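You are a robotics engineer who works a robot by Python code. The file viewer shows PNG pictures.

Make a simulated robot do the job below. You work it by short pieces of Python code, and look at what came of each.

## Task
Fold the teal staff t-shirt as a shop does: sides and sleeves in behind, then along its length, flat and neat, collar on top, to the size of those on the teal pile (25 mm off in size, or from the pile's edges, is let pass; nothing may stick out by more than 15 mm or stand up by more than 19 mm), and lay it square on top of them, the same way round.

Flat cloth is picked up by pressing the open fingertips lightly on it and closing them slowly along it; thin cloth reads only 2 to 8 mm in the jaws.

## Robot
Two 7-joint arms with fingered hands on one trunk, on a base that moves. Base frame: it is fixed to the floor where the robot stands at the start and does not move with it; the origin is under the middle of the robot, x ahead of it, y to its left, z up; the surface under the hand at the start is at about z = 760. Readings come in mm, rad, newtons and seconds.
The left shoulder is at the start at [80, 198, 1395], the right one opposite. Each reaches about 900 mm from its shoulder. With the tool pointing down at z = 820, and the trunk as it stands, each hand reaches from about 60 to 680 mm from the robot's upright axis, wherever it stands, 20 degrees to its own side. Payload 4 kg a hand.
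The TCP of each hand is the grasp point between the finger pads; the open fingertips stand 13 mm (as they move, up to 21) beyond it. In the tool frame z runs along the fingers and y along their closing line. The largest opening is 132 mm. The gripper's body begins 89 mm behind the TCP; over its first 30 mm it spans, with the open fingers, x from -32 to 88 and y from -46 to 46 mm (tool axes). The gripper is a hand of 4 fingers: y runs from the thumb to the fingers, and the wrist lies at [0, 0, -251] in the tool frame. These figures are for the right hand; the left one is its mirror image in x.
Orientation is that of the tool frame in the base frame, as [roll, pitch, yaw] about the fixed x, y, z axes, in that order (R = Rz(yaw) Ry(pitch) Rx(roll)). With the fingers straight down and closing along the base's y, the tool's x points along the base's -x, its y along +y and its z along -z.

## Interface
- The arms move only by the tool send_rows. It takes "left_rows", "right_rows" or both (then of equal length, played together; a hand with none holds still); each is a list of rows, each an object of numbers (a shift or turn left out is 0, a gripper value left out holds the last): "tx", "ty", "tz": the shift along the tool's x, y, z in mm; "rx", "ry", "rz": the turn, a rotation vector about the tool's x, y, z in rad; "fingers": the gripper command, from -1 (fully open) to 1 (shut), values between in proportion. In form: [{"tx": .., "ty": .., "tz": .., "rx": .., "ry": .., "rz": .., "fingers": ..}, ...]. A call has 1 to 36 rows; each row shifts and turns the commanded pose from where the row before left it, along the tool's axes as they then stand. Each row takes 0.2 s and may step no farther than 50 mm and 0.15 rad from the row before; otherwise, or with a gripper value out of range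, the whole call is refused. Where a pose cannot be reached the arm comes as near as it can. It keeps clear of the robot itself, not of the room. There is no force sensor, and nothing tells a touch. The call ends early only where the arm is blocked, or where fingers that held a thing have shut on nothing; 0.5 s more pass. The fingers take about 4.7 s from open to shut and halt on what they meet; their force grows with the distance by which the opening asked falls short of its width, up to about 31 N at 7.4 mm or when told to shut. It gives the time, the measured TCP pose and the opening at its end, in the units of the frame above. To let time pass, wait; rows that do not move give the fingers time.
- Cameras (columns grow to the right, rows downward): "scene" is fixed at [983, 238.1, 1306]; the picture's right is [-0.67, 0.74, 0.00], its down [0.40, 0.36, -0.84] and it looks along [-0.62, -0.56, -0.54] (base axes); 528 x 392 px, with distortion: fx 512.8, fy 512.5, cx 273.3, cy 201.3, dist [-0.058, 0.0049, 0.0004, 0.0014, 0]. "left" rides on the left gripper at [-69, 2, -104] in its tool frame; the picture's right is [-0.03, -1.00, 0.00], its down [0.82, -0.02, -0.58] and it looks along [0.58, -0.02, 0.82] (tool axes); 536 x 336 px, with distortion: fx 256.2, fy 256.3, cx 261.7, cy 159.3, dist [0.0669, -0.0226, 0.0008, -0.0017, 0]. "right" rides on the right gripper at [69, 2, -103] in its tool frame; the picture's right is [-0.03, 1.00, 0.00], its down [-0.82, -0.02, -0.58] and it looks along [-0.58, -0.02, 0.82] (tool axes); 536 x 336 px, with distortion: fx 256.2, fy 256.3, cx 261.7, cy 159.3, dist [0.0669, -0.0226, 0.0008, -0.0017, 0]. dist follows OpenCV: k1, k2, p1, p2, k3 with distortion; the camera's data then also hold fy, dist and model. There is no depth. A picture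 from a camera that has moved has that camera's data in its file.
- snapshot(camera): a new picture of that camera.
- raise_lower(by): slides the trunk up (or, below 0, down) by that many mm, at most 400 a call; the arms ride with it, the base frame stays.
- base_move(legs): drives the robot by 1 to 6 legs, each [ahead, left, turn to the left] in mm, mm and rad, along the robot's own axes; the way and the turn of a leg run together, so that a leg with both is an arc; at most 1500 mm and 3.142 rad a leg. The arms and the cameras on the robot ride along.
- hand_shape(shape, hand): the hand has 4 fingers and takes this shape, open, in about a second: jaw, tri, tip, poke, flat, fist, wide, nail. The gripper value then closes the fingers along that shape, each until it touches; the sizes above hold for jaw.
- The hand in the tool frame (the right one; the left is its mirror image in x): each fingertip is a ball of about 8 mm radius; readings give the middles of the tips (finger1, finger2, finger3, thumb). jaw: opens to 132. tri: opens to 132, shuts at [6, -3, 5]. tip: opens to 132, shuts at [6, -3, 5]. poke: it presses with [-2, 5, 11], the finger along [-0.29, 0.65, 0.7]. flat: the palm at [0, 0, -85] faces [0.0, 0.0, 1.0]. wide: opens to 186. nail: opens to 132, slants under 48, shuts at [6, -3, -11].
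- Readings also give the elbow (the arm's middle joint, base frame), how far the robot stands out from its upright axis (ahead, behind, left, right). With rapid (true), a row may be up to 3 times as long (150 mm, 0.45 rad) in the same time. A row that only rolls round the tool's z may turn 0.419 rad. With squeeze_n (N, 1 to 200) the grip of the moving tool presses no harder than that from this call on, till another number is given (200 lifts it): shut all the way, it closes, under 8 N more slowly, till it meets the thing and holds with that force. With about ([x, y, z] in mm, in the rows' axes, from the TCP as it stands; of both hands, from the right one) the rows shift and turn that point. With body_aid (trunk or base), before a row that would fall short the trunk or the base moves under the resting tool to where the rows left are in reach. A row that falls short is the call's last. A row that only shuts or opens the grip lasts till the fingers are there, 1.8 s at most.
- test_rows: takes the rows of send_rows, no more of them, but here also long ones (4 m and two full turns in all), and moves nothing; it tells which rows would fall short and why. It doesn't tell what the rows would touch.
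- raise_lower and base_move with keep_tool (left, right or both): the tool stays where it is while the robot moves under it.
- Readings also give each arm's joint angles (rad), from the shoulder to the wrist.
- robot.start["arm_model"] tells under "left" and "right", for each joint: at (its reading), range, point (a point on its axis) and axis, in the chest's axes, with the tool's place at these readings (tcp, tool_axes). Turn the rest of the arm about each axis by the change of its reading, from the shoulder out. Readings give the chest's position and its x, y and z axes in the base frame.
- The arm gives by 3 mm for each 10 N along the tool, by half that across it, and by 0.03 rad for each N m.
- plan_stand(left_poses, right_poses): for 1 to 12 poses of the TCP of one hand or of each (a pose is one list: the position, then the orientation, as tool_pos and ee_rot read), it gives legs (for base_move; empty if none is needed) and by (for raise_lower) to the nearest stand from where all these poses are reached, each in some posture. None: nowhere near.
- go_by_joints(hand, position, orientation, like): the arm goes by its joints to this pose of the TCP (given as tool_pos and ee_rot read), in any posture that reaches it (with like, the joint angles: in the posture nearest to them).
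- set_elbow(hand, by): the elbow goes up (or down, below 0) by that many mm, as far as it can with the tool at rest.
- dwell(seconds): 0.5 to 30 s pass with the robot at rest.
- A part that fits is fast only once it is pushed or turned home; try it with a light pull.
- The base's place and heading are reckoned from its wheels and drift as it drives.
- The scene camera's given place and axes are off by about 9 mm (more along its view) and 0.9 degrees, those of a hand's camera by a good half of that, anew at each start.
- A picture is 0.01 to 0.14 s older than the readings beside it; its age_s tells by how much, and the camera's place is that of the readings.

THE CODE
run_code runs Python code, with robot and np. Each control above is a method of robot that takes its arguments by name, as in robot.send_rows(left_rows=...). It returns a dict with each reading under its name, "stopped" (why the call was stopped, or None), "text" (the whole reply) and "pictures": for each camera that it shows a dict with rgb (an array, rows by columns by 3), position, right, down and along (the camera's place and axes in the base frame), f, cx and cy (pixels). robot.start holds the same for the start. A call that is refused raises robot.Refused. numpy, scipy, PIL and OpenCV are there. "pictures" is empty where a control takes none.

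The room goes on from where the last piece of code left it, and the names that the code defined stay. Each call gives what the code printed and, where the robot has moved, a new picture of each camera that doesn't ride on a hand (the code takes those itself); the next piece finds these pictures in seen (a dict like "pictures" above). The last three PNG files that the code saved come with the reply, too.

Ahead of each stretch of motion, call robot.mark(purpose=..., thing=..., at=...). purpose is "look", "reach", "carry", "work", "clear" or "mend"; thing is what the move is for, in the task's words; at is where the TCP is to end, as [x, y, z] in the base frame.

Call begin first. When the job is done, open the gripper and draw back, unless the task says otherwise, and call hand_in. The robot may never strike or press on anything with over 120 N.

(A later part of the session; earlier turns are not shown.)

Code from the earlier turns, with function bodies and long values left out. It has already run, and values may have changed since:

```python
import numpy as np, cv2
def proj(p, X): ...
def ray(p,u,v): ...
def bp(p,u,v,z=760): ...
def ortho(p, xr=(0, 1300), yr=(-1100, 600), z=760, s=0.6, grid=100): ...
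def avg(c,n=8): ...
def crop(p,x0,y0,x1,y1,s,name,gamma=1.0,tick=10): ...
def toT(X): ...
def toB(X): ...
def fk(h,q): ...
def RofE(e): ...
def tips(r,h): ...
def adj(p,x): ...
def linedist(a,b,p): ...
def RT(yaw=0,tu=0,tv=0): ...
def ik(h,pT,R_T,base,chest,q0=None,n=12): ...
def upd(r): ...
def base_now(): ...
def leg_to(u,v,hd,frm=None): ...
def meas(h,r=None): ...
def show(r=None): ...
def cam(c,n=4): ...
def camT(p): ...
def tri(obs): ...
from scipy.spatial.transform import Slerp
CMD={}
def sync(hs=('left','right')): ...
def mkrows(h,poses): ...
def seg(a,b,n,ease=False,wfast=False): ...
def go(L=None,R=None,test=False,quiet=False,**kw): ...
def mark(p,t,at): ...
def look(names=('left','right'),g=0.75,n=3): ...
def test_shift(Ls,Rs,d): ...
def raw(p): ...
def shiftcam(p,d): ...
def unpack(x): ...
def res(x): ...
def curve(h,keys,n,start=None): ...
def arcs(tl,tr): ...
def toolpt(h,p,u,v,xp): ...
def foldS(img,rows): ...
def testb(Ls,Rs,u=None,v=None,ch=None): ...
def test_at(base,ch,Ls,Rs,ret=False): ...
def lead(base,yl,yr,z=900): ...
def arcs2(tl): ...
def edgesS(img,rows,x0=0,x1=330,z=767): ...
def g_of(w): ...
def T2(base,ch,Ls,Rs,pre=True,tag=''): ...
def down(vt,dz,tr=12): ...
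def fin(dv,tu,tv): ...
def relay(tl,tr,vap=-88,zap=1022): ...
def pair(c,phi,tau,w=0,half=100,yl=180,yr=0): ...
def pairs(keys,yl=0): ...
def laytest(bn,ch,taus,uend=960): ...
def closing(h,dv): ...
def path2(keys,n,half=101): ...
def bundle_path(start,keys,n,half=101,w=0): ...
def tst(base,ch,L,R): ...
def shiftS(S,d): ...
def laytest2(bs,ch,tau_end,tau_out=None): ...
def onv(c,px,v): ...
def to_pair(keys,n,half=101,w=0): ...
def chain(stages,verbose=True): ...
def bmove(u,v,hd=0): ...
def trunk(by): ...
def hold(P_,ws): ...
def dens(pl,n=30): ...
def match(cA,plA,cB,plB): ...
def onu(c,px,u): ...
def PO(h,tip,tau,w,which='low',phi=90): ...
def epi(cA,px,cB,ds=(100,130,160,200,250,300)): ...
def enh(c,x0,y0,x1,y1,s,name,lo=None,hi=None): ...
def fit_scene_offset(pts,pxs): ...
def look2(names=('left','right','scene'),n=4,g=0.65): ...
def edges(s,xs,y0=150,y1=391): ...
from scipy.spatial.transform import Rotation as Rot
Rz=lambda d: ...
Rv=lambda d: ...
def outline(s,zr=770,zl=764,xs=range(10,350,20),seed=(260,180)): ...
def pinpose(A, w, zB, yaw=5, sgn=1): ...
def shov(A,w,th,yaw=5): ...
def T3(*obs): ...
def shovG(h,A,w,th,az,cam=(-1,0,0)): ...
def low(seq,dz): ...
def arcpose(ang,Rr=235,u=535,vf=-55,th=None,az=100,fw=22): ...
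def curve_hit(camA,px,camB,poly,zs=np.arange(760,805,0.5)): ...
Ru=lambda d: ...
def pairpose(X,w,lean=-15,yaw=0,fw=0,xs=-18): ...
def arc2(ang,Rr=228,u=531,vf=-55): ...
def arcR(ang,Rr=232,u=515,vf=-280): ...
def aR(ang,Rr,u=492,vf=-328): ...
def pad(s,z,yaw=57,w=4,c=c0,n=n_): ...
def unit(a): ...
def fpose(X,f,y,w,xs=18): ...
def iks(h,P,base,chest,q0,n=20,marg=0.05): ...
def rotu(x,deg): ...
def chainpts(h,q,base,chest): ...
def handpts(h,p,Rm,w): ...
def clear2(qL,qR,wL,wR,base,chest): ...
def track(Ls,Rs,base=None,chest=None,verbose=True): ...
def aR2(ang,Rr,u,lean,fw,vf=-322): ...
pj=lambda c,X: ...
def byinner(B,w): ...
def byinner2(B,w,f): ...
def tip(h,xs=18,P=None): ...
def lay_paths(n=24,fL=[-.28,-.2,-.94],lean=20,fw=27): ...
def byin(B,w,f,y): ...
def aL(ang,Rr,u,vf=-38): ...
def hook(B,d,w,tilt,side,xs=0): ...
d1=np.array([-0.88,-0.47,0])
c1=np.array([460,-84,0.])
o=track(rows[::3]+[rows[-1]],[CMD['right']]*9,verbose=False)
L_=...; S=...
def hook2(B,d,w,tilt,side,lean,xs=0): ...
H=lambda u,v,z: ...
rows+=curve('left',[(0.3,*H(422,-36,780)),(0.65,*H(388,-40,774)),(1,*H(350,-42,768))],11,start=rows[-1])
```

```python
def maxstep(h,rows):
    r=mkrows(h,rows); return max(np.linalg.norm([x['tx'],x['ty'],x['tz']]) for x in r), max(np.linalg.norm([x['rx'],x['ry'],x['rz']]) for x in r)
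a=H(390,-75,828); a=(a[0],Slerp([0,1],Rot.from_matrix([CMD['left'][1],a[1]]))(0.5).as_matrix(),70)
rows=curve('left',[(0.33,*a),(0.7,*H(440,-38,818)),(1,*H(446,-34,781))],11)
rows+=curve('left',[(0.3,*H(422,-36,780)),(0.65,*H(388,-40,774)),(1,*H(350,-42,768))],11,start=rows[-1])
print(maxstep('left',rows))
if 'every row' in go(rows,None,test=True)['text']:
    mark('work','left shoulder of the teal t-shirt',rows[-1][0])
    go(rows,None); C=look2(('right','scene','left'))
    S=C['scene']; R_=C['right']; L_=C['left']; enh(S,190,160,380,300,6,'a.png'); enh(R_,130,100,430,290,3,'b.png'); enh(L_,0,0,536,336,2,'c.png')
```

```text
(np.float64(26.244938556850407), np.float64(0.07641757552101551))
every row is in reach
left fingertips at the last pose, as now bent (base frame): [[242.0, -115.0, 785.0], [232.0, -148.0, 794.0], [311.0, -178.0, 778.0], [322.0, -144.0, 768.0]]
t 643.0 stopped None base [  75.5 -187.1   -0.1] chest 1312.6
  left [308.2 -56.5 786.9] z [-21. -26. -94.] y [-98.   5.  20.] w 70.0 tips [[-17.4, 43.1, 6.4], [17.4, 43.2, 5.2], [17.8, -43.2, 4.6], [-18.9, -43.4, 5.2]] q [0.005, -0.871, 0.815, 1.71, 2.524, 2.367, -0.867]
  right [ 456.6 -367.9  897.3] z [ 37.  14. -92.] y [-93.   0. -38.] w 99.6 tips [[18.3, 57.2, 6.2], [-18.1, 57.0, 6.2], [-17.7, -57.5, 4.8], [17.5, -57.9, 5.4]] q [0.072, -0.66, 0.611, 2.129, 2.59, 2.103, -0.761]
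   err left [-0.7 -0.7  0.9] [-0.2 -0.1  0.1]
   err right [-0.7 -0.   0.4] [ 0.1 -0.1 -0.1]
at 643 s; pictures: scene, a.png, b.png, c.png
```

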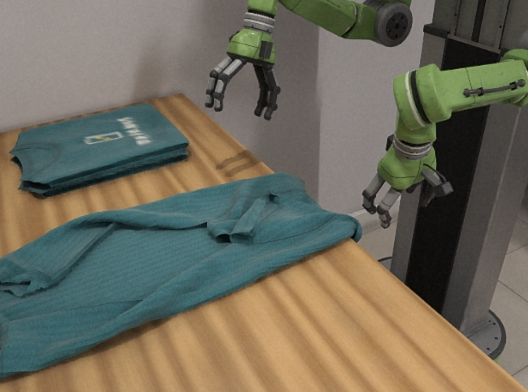

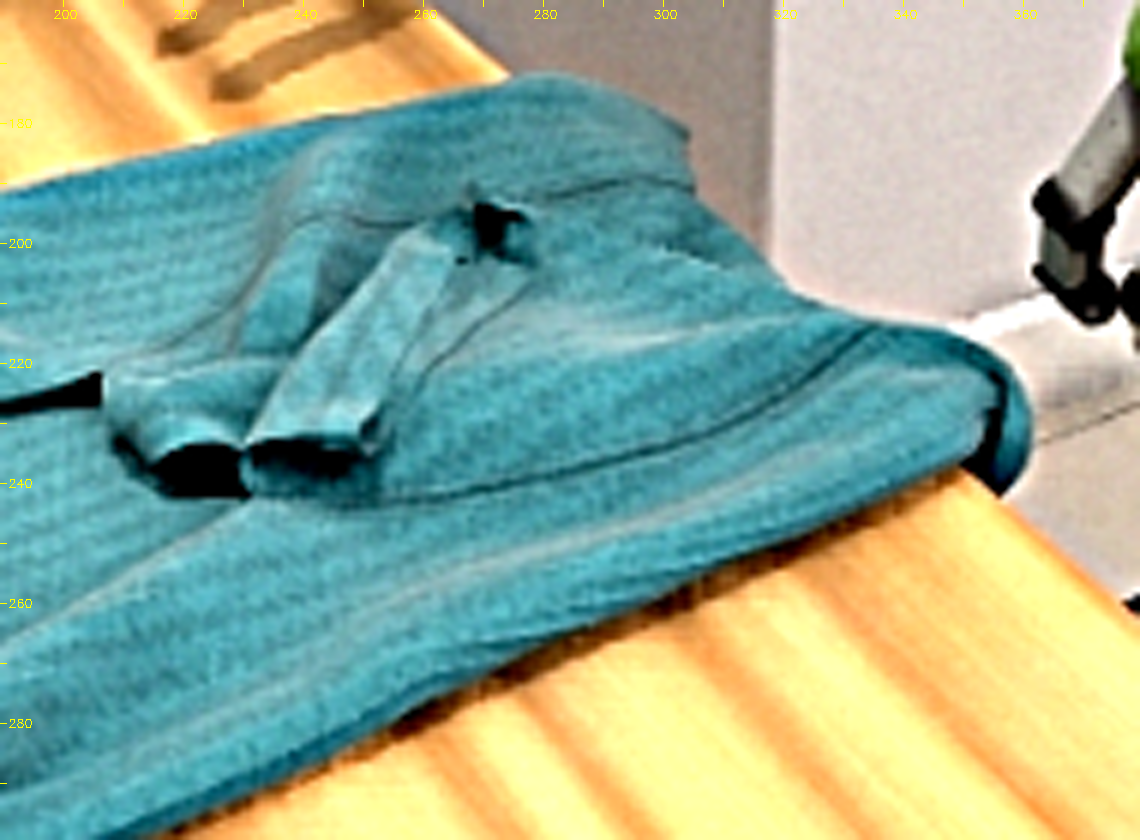

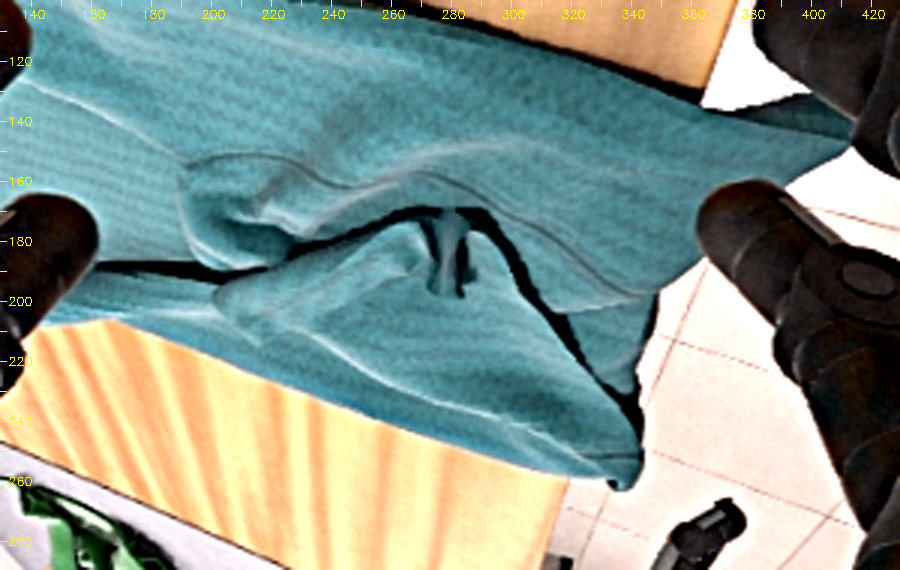

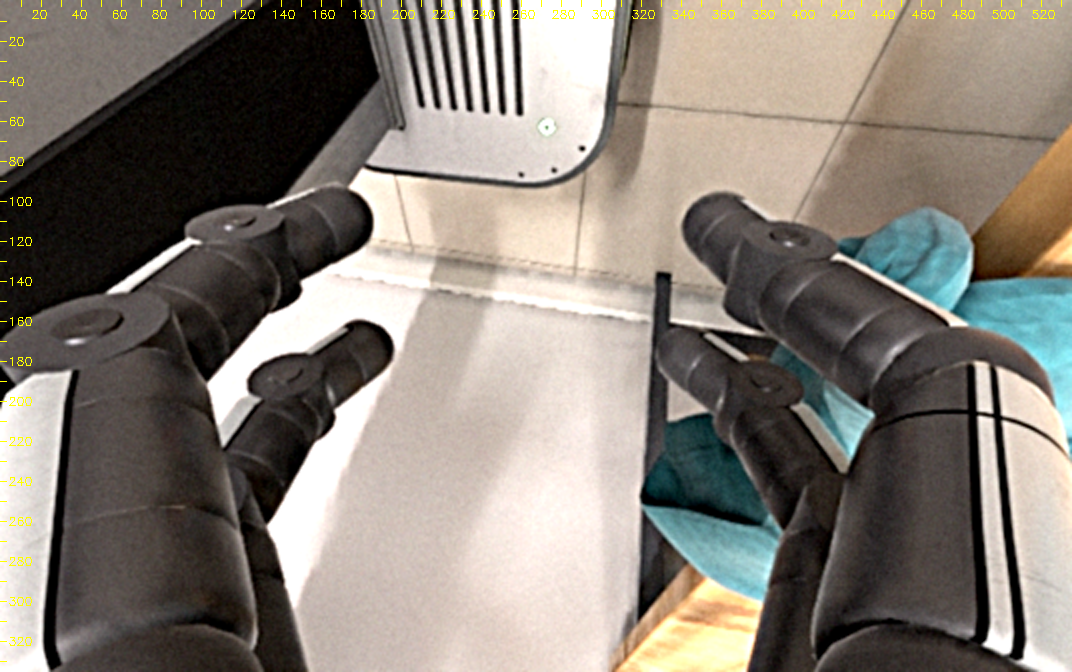

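```python
Pb=pairpose([402,-34,812],50,lean=-15,yaw=0)
rows=curve('left',[(0.45,*pairpose([335,-28,812],62,lean=-15,yaw=0,fw=-6)),(1,*Pb)],7)
if 'every row' in go(rows,None,test=True)['text']:
    mark('work','left shoulder of the teal t-shirt',rows[-1][0])
    go(rows,None); C=look2(('right','scene','left'))
    S=C['scene']; R_=C['right']; L_=C['left']; enh(S,320,190,385,255,14,'a.png'); enh(R_,290,200,390,290,9,'b.png'); enh(L_,100,0,436,220,3,'c.png')
```

```text
every row is in reach
left fingertips at the last pose, as now bent (base frame): [[332.0, -140.0, 812.0], [322.0, -173.0, 821.0], [404.0, -198.0, 822.0], [415.0, -164.0, 812.0]]
t 644.8 stopped None base [  75.5 -187.1   -0.1] chest 1309.0
  left [402.4 -50.6 822.2] z [ -1. -26. -97.] y [-100.    0.    1.] w 50.3 tips [[-18.8, 32.2, 5.6], [18.9, 31.9, 4.5], [17.3, -33.0, 4.9], [-17.9, -32.5, 4.1]] q [0.03, -0.71, 0.826, 1.724, 2.545, 2.34, -0.826]
  right [ 457.2 -367.9  897. ] z [ 37.  14. -92.] y [-93.   0. -38.] w 99.6 tips [[18.3, 57.2, 6.2], [-18.1, 57.0, 6.2], [-17.7, -57.5, 4.8], [17.5, -57.9, 5.4]] q [0.072, -0.641, 0.59, 2.15, 2.574, 2.133, -0.775]
   err left [ 0.4 -0.5  0.7] [ 0.1  0.5 -0.1]
   err right [-0.  -0.   0.1] [ 0.1 -0.1 -0.1]
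at 645 s; pictures: scene, a.png, b.png, c.png
```

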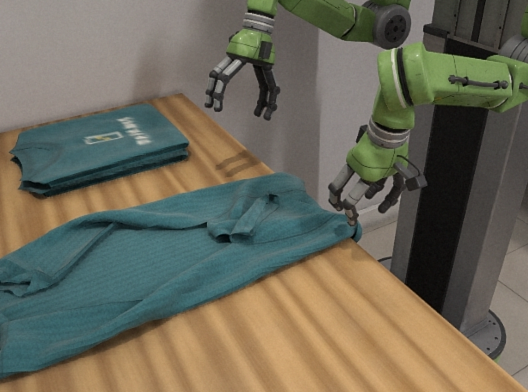

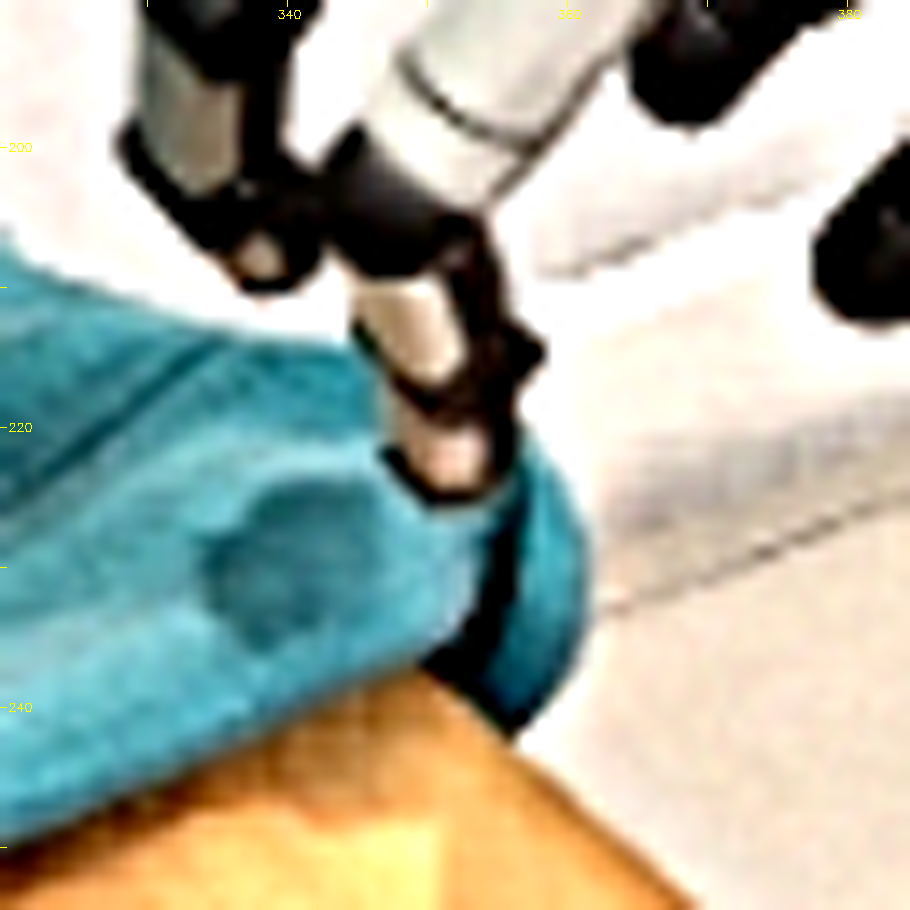

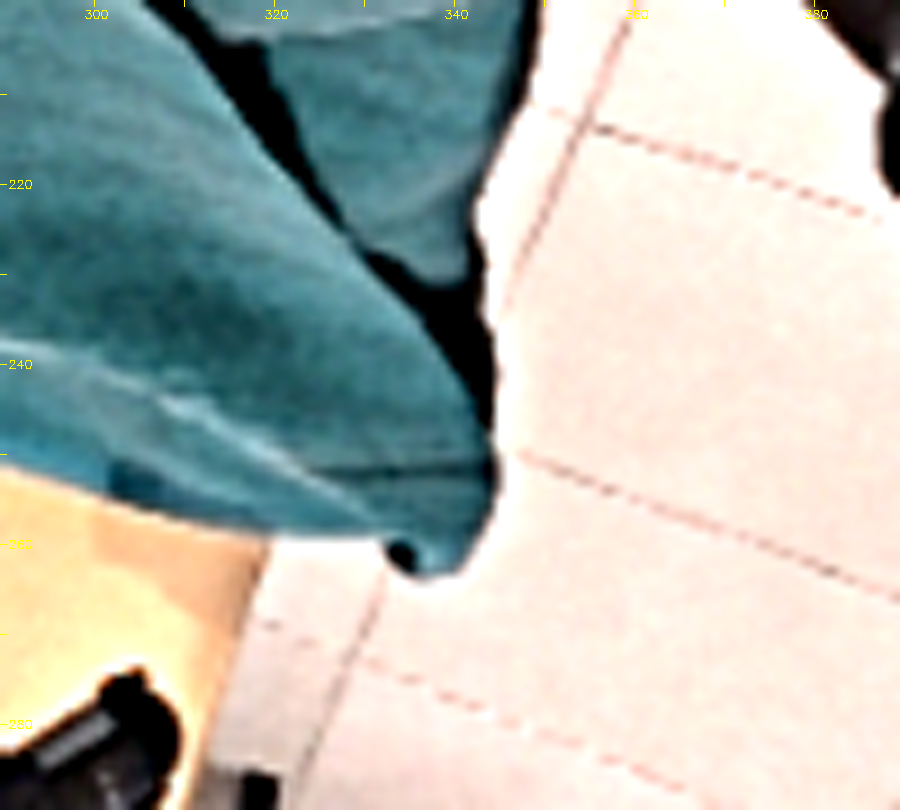

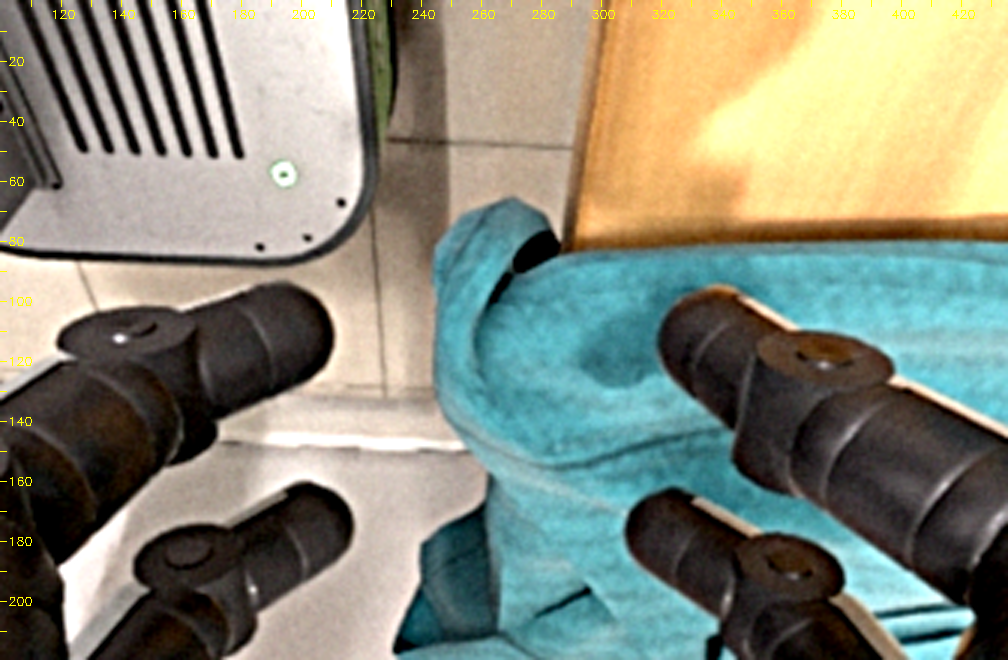

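```python
print([bp(L_,*p,z) for p,z in [((268,66),757),((247,82),775),((246,120),788),((290,82),762),((330,80),768)]])
K=lambda u,v,z,w: pairpose([u,v,z],w,lean=-30,yaw=0)
rows=curve('left',[(0.6,*K(398,-36,790,28)),(1,*K(398,-38,771,22))],6)
rows+=seg(rows[-1],K(393,-39,768,0),4); rows+=[rows[-1]]*2
if 'every row' in go(rows,None,test=True)['text']:
    go(rows,None); C=look2(('scene','left'))
    S=C['scene']; L_=C['left']; enh(S,320,190,385,255,14,'a.png')
```

```text
[array([403.7, -44.4, 757. ]), array([391.6, -44.1, 775. ]), array([391.2, -61.3, 788. ]), array([417.8, -52. , 762. ]), array([440.7, -46.2, 768. ])]
every row is in reach
left fingertips at the last pose, as now bent (base frame): [[333.0, -145.0, 769.0], [324.0, -175.0, 787.0], [386.0, -194.0, 787.0], [395.0, -163.0, 768.0]]
t 647.9 stopped None base [  75.5 -187.1   -0.1] chest 1305.0
  left [392.7 -52.1 781.8] z [  0. -50. -87.] y [-100.   -0.   -0.] w 0.0 tips [[-18.4, 6.0, 6.6], [17.4, 6.1, 7.0], [17.6, -6.2, 7.4], [-18.6, -5.9, 6.7]] q [0.276, -0.621, 0.625, 1.681, 2.841, 2.265, -1.0]
  right [ 456.8 -367.8  897.2] z [ 37.  14. -92.] y [-93.   0. -38.] w 99.6 tips [[18.3, 57.2, 6.2], [-18.1, 57.0, 6.2], [-17.7, -57.5, 4.8], [17.5, -57.9, 5.4]] q [0.072, -0.67, 0.644, 2.128, 2.573, 2.135, -0.777]
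   err left [-0.3 -0.   0.5] [-0.  -0.2  0.1]
   err right [-0.4  0.1  0.3] [ 0.1 -0.1 -0.1]
at 649 s; pictures: scene, scene.png, left.png, a.png
```

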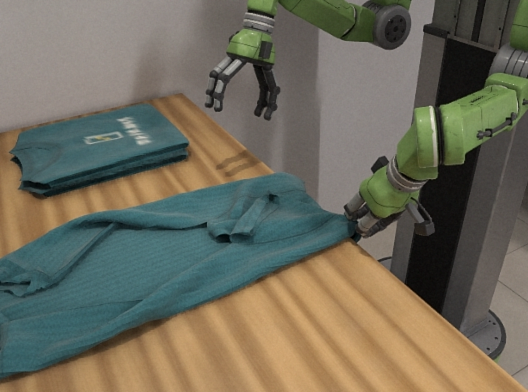

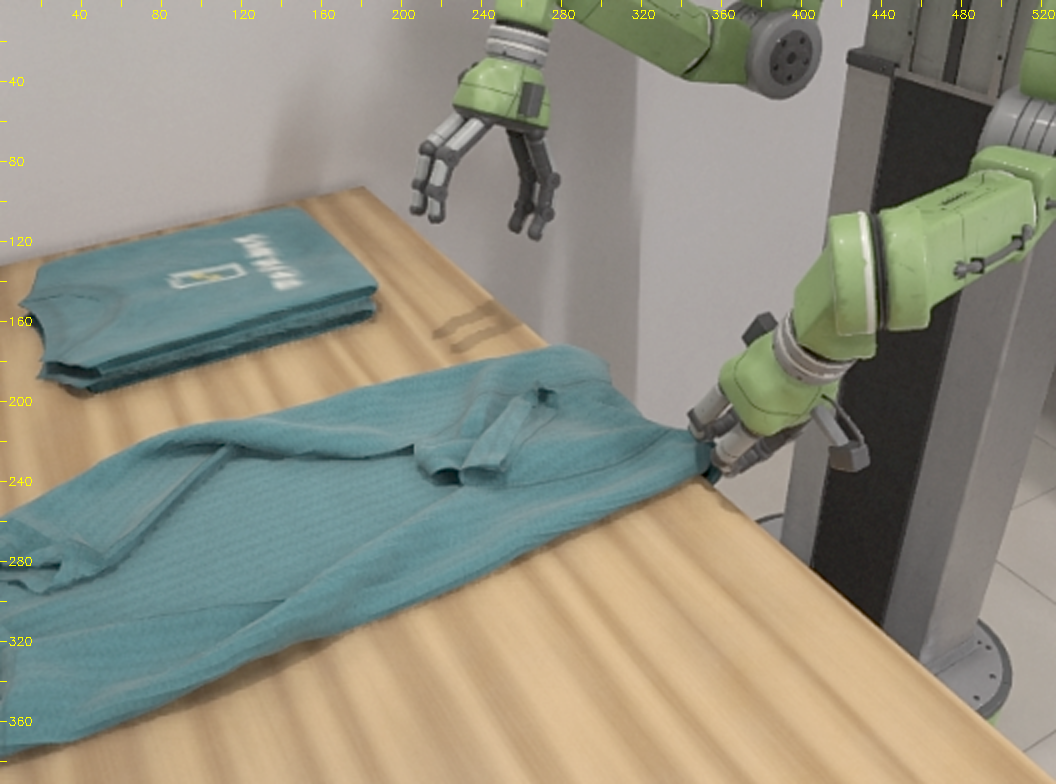

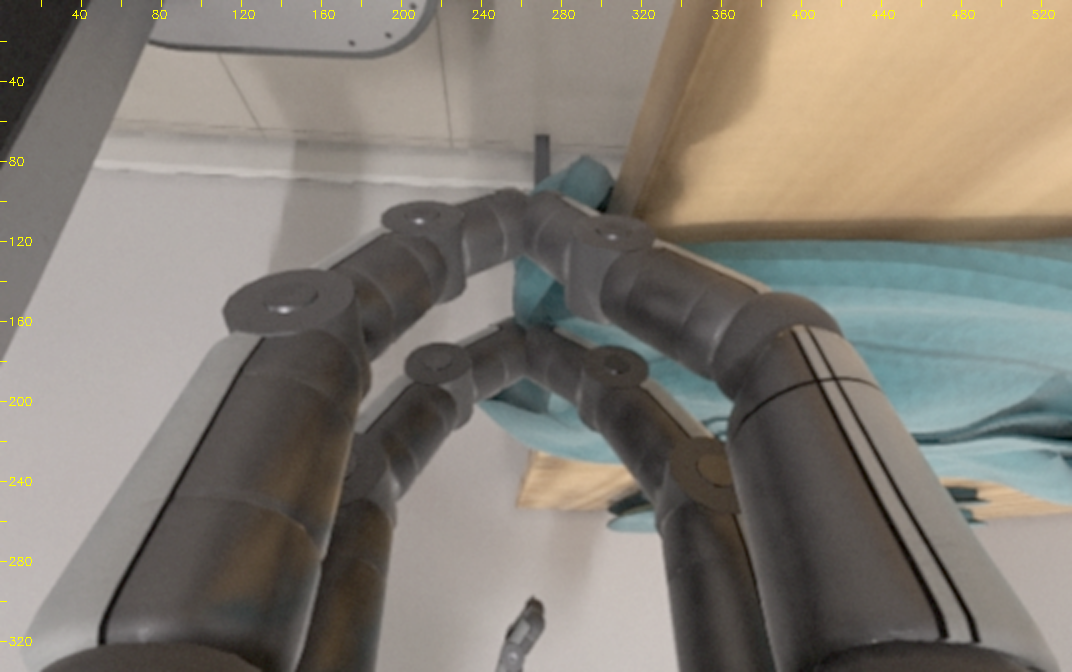

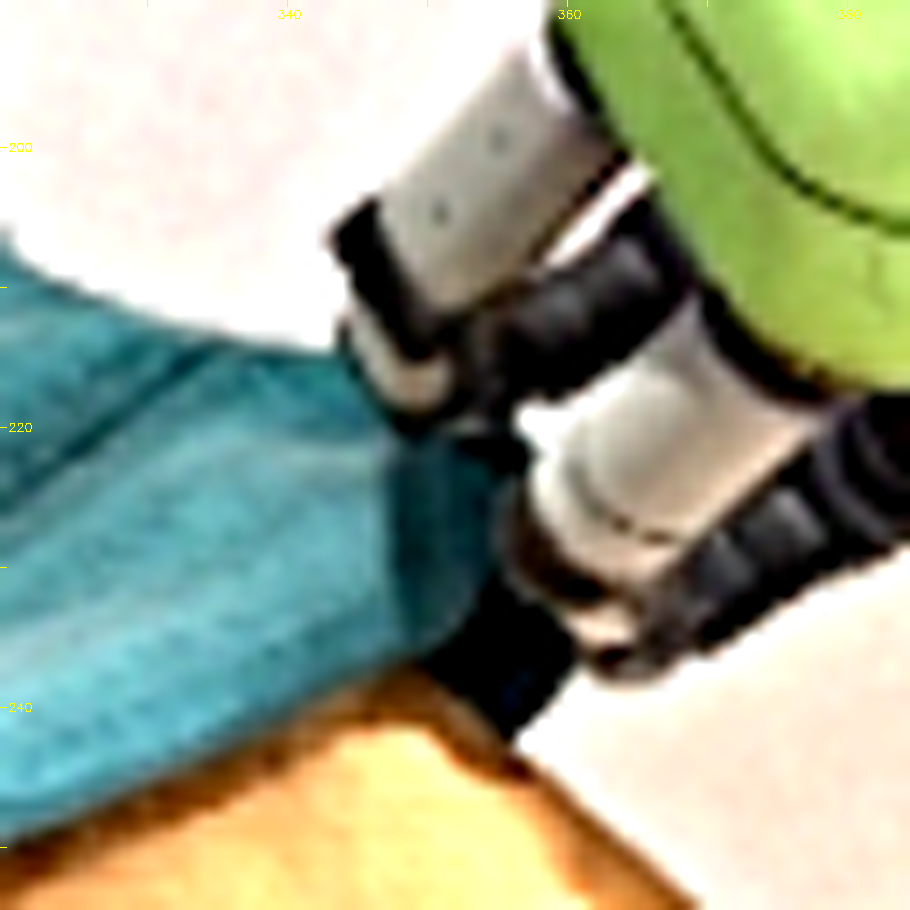

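```python
d2=unit([0.67,-0.74,0]); c2=np.array([573,-119,0.])
H=lambda s,z,w=66: hook2(c2+s*d2+[0,0,z],d2,w,14,1,0,xs=18)
a=pairpose([410,-40,830],24,lean=-20,yaw=-8)
rows=curve('left',[(0.25,*a),(0.82,*H(-30,825)),(1,*H(-24,784))],15)
rows+=curve('left',[(0.25,*H(2,783)),(0.5,*H(28,789)),(0.7,*H(46,798)),(1,*H(74,810))],11,start=rows[-1])
print(maxstep('left',rows))
o=track(rows[::3]+[rows[-1]],[CMD['right']]*10,verbose=False); print([int(x[4][0]) for x in o])
if min(x[4][0] for x in o)>10 and 'every row' in go(rows,None,test=True)['text']:
    mark('work','left cuff of the teal t-shirt',rows[-1][0])
    go(rows,None); C=look2(('right','scene','left'))
    S=C['scene']; R_=C['right']; L_=C['left']; enh(S,170,160,380,300,6,'a.png'); enh(R_,130,100,430,290,3,'b.png'); enh(L_,0,0,536,336,2,'c.png')
```

```text
(np.float64(31.242546449579407), np.float64(0.09043736818481314))
[255, 253, 231, 204, 192, 195, 183, 171, 163, 162]
every row is in reach
left fingertips at the last pose, as now bent (base frame): [[590.0, -368.0, 818.0], [558.0, -384.0, 819.0], [561.0, -391.0, 821.0], [594.0, -376.0, 821.0]]
t 657.1 stopped None base [  75.5 -187.1   -0.1] chest 1305.0
  left [ 662.1 -191.7  825.4] z [ 16. -18. -97.] y [-65.  72. -24.] w 65.6 tips [[-18.0, 41.5, 4.5], [17.7, 40.3, 5.1], [17.7, -40.9, 5.0], [-18.2, -41.2, 4.7]] q [-0.318, 0.255, 0.499, 1.016, 2.655, 1.894, -1.112]
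  right [ 457.3 -368.4  896.8] z [ 37.  14. -92.] y [-93.   0. -38.] w 99.6 tips [[18.3, 57.2, 6.2], [-18.1, 57.0, 6.2], [-17.7, -57.5, 4.8], [17.5, -57.9, 5.4]] q [0.072, -0.674, 0.644, 2.129, 2.574, 2.135, -0.777]
   err left [ 0.2 -1.3  0.6] [-0.   0.2  0. ]
   err right [ 0.1 -0.5 -0.1] [ 0.1 -0.1 -0.1]
at 658 s; pictures: scene, a.png, b.png, c.png
```

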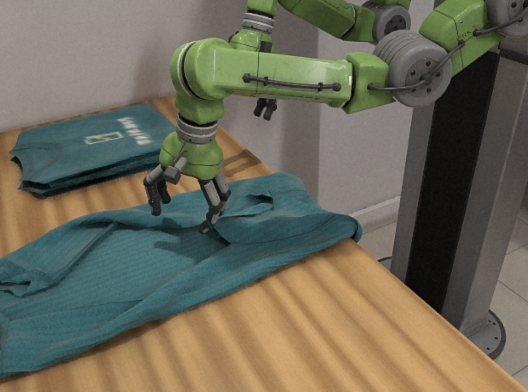

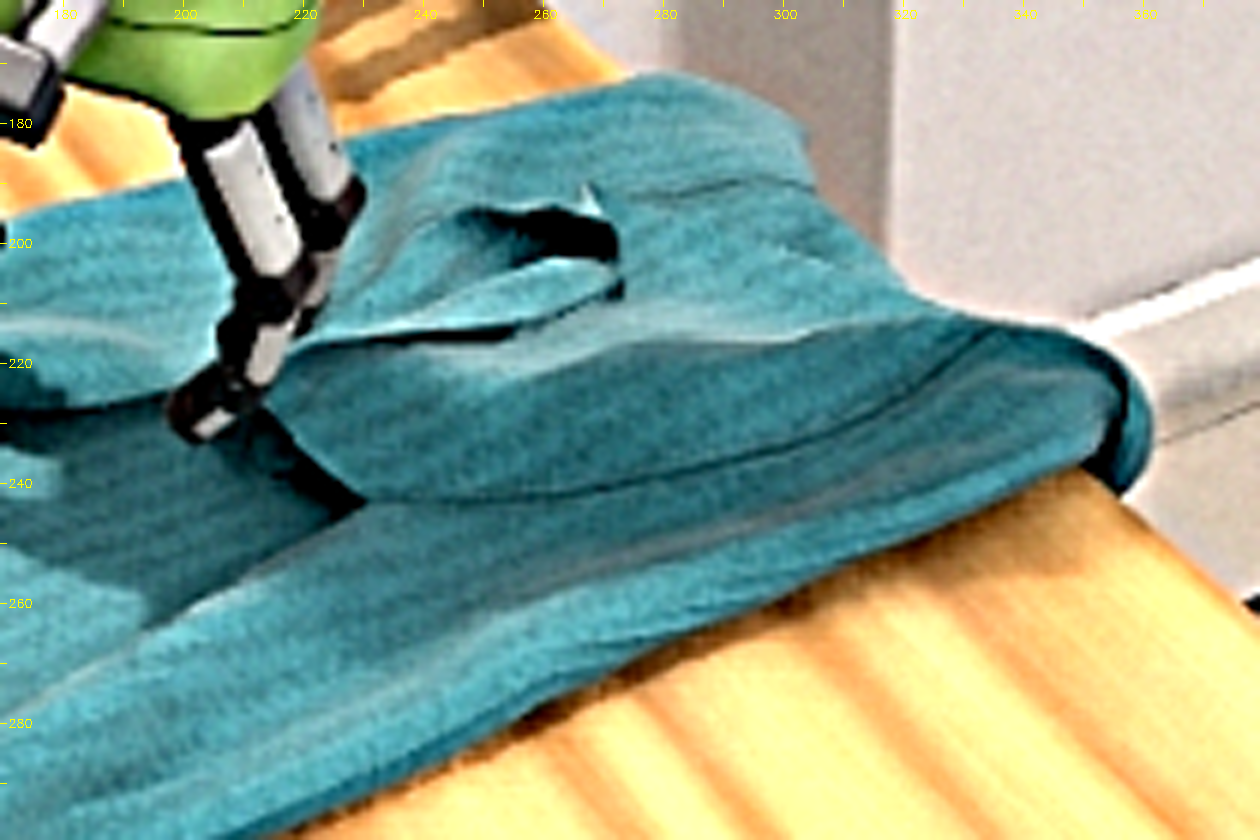

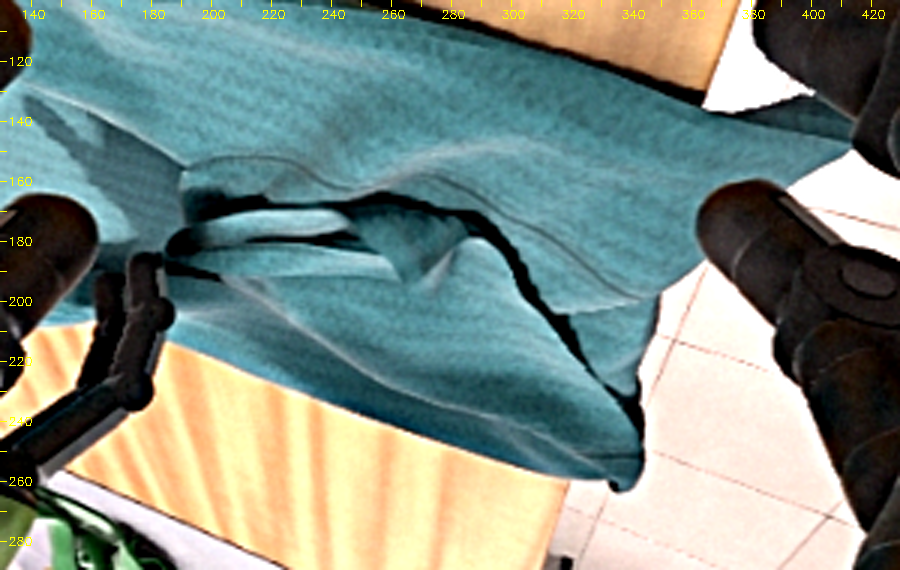

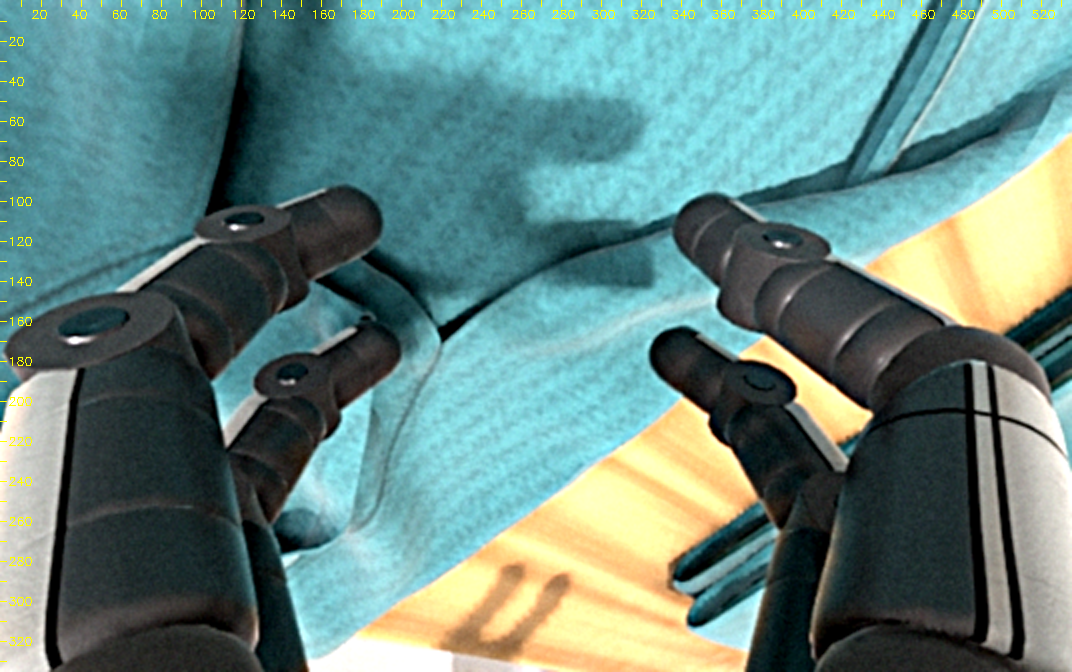

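```python
print(tri([(S,(273,206)),(R_,(266,194))]), tri([(S,(267,191)),(R_,(274,196))]),tri([(S,(248,195)),(R_,(244,169))]))
edge=[(218,218),(235,216),(255,214),(273,206)]
for p in [(205,191),(225,191),(245,191)]: print(curve_hit(R_,p,S,edge,np.arange(770,825,.5)))
for p in [(240,205),(275,215),(300,235)]: print(bp(R_,*p,780))
enh(S,200,175,300,245,11,'a.png'); enh(R_,175,150,310,215,8,'b.png')
```

```text
(array([ 499.4, -183.1,  785.3]), [2.8, 2.8]) (array([ 488.8, -209.7,  801.3]), [4.3, 4.3]) (array([ 524.8, -228.5,  792.7]), [1.4, 1.4])
(array([ 586. , -171.8,  800.5]), np.float64(0.4))
(array([ 559. , -174.2,  792.5]), np.float64(3.1))
(array([ 532. , -177.9,  785.5]), np.float64(2.6))
[ 546.2 -132.9  780. ]
[ 490.9 -136.4  780. ]
[ 452.1 -107.1  780. ]
at 658 s; pictures: a.png, b.png
```

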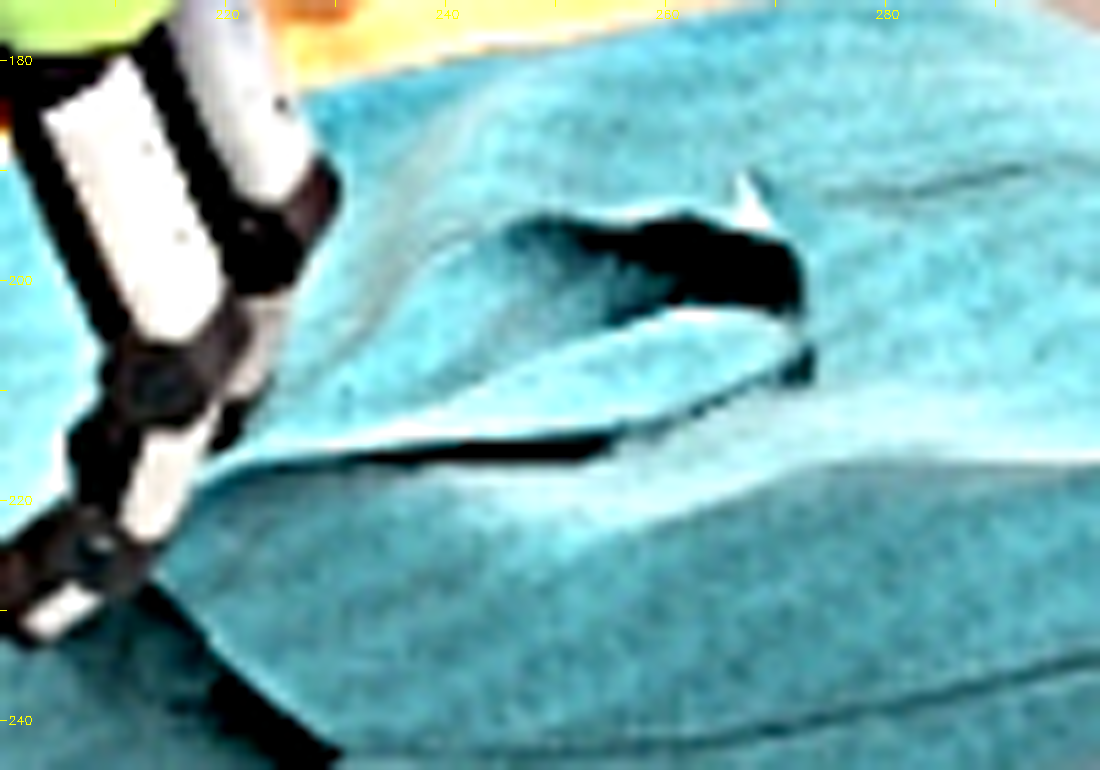

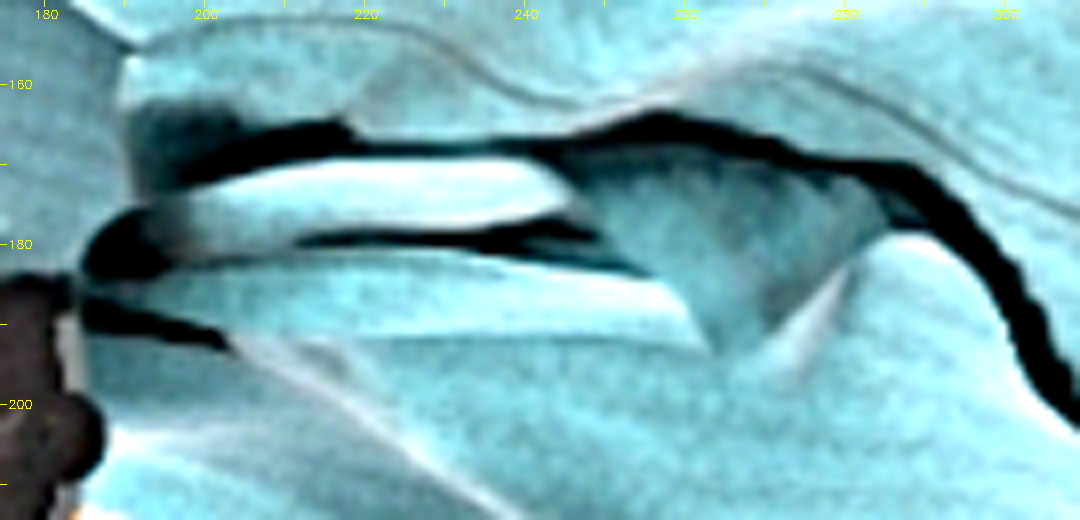

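```python
d3=unit([0.12,-1,0]); c3=np.array([516,-181,0.])
H=lambda s,z,w=46: hook2(c3+s*d3+[0,0,z],d3,w,12,1,0,xs=0)
a=(CMD['left'][0]+[-30,10,22],Slerp([0,1],Rot.from_matrix([CMD['left'][1],H(0,0)[1]]))(0.3).as_matrix(),58)
rows=curve('left',[(0.25,*a),(0.78,*H(-30,822)),(1,*H(-24,786))],11)
rows+=curve('left',[(0.25,*H(0,786)),(0.55,*H(30,791)),(0.85,*H(62,795)),(1,*H(74,812))],11,start=rows[-1])
Rr=seg(CMD['right'],pairpose([480,-480,930],90,lean=8,fw=20,xs=18),11,ease=True); Rr+=[Rr[-1]]*11
print(maxstep('left',rows))
o=track(rows[::3]+[rows[-1]],Rr[::3]+[Rr[-1]],verbose=False); print([int(x[4][0]) for x in o])
if min(x[4][0] for x in o)>10 and 'every row' in go(rows,Rr,test=True)['text']:
    mark('work','left cuff of the teal t-shirt',rows[-1][0])
    go(rows,Rr); C=look2(('right','scene','left'))
    S=C['scene']; R_=C['right']; L_=C['left']; enh(S,170,160,380,300,6,'a.png'); enh(R_,130,100,430,290,3,'b.png'); enh(L_,0,0,536,336,2,'c.png')
```

```text
(np.float64(26.660220344418935), np.float64(0.0741208473238399))
[170, 159, 169, 203, 197, 172, 145, 114, 114]
every row is in reach
left fingertips at the last pose, as now bent (base frame): [[445.0, -393.0, 811.0], [410.0, -386.0, 811.0], [395.0, -465.0, 828.0], [430.0, -472.0, 828.0]]
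right fingertips at the last pose, as now bent (base frame): [[264.0, -585.0, 909.0], [273.0, -550.0, 914.0], [376.0, -582.0, 955.0], [368.0, -617.0, 949.0]]
t 663.2 stopped None base [  75.5 -187.1   -0.1] chest 1305.0
  left [ 528.9 -284.5  824. ] z [  2. -21. -98.] y [-12.  97. -21.] w 46.2 tips [[-17.0, 30.7, 4.9], [18.5, 30.1, 5.5], [17.1, -31.0, 5.6], [-18.3, -30.7, 4.9]] q [-0.578, 0.005, 0.663, 1.159, 2.594, 2.086, -1.555]
  right [ 477.3 -462.5  937.3] z [ 34.  14. -93.] y [-94.  -0. -34.] w 90.8 tips [[17.9, 52.3, 6.0], [-17.7, 53.4, 5.1], [-18.2, -52.6, 5.4], [17.4, -53.4, 5.6]] q [0.431, -0.604, 0.93, 1.881, 2.45, 2.496, -1.299]
   err left [ 0.6 -0.9  0.7] [-0.  -0.  -0.1]
   err right [-0.1  0.4  0.3] [-0.  -0.1  0.1]
at 663 s; pictures: scene, a.png, b.png, c.png
```

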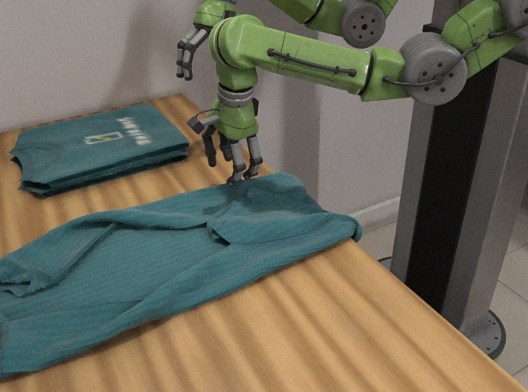

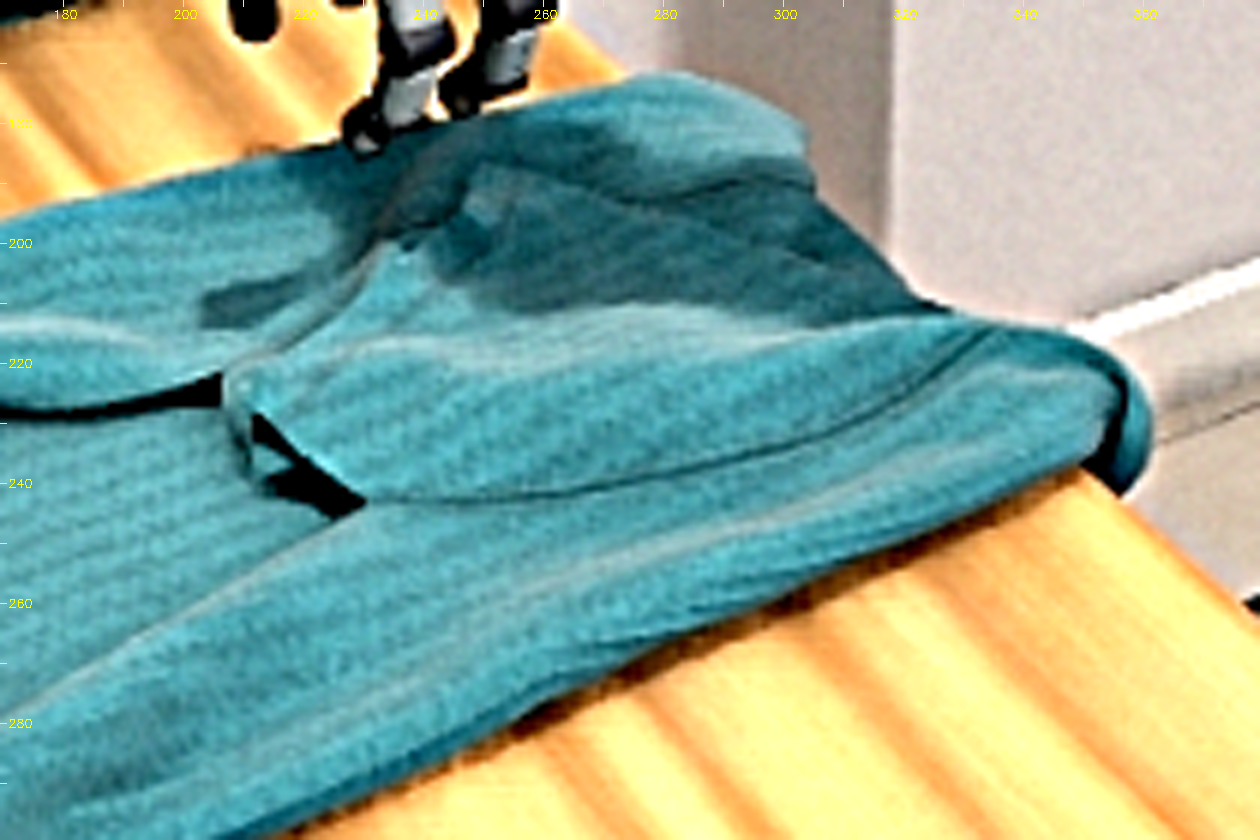

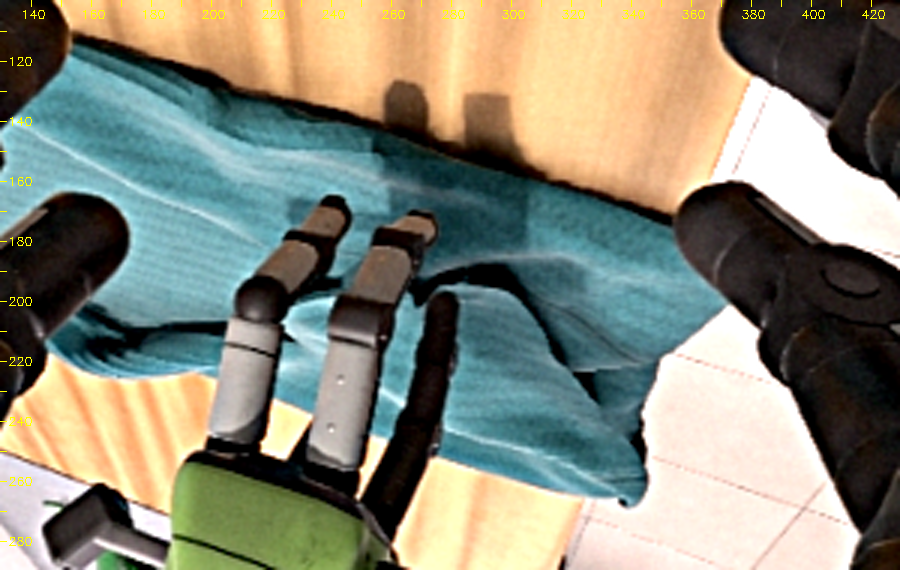

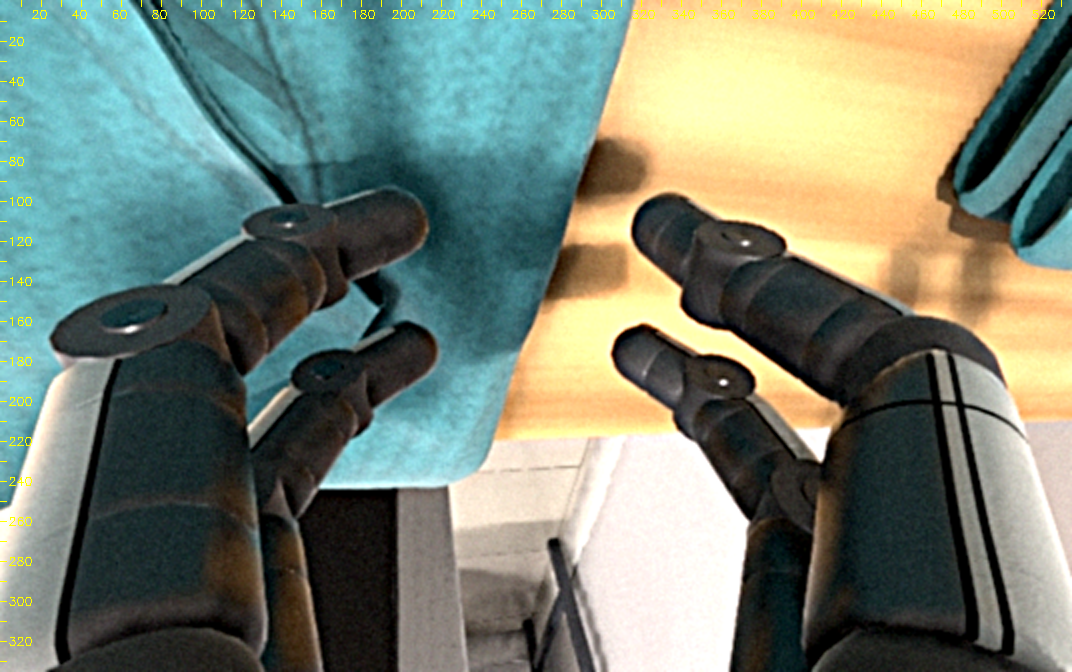

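```python
KL=lambda v,z: pairpose([448,v,z],20,lean=-20,yaw=0)
KR=lambda v,z: pairpose([448,v,z],20,lean=18,yaw=0,xs=18)
a=(CMD['left'][0]+[-25,90,30],Slerp([0,1],Rot.from_matrix([CMD['left'][1],KL(0,0)[1]]))(0.42).as_matrix(),35)
Lr=curve('left',[(0.38,*a),(0.85,*KL(-94,812)),(1,*KL(-94,790))],17)
Rr=[CMD['right']]*4+curve('right',[(0.8,*KR(-255,815)),(1,*KR(-250,788))],13)
Lr+=curve('left',[(0.3,*KL(-93,776.5)),(1,*KL(-62,776.5))],9,start=Lr[-1])
Rr+=curve('right',[(0.3,*KR(-251,777.5)),(1,*KR(-283,777.5))],9,start=Rr[-1])
print(maxstep('left',Lr),maxstep('right',Rr))
o=track(Lr[::3]+[Lr[-1]],Rr[::3]+[Rr[-1]],verbose=False); print([int(x[4][0]) for x in o])
if min(x[4][0] for x in o)>10 and 'every row' in go(Lr,Rr,test=True)['text']:
    mark('work','shoulder folds of the teal t-shirt',Rr[-1][0])
    go(Lr,Rr); C=look2(('right','scene','left'))
    S=C['scene']; R_=C['right']; L_=C['left']
```

```text
(np.float64(17.422181203697757), np.float64(0.10608751824566866)) (np.float64(37.842145383338185), np.float64(0.037487500110668114))
[123, 160, 102, 78, 72, 67, 67, 79, 115, 131]
every row is in reach
left fingertips at the last pose, as now bent (base frame): [[380.0, -184.0, 777.0], [370.0, -216.0, 789.0], [429.0, -235.0, 788.0], [439.0, -202.0, 777.0]]
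right fingertips at the last pose, as now bent (base frame): [[293.0, -387.0, 776.0], [303.0, -355.0, 789.0], [404.0, -386.0, 789.0], [394.0, -419.0, 777.0]]
t 668.8 stopped None base [  75.5 -187.1   -0.1] chest 1305.0
  left [448.5 -77.1 787.6] z [ -0. -34. -94.] y [-100.    0.    0.] w 21.1 tips [[-18.1, 17.1, 5.1], [17.9, 18.0, 4.1], [18.0, -18.1, 5.4], [-18.6, -17.8, 5.6]] q [0.009, -0.454, 0.614, 1.625, 2.707, 2.229, -0.731]
  right [ 447.2 -266.6  787.9] z [ -0.  31. -95.] y [-100.   -0.    0.] w 19.4 tips [[18.0, 18.0, 5.1], [-18.0, 17.7, 4.0], [-17.4, -18.4, 5.0], [18.4, -18.1, 4.8]] q [-0.148, -0.384, 0.492, 1.714, 2.683, 2.201, -0.559]
   err left [0.5 0.1 0.2] [-0.1  0.2 -0.3]
   err right [-0.8  0.9  0.1] [0.1 0.1 0. ]
at 671 s; pictures: scene, right.png, scene.png, left.png
```

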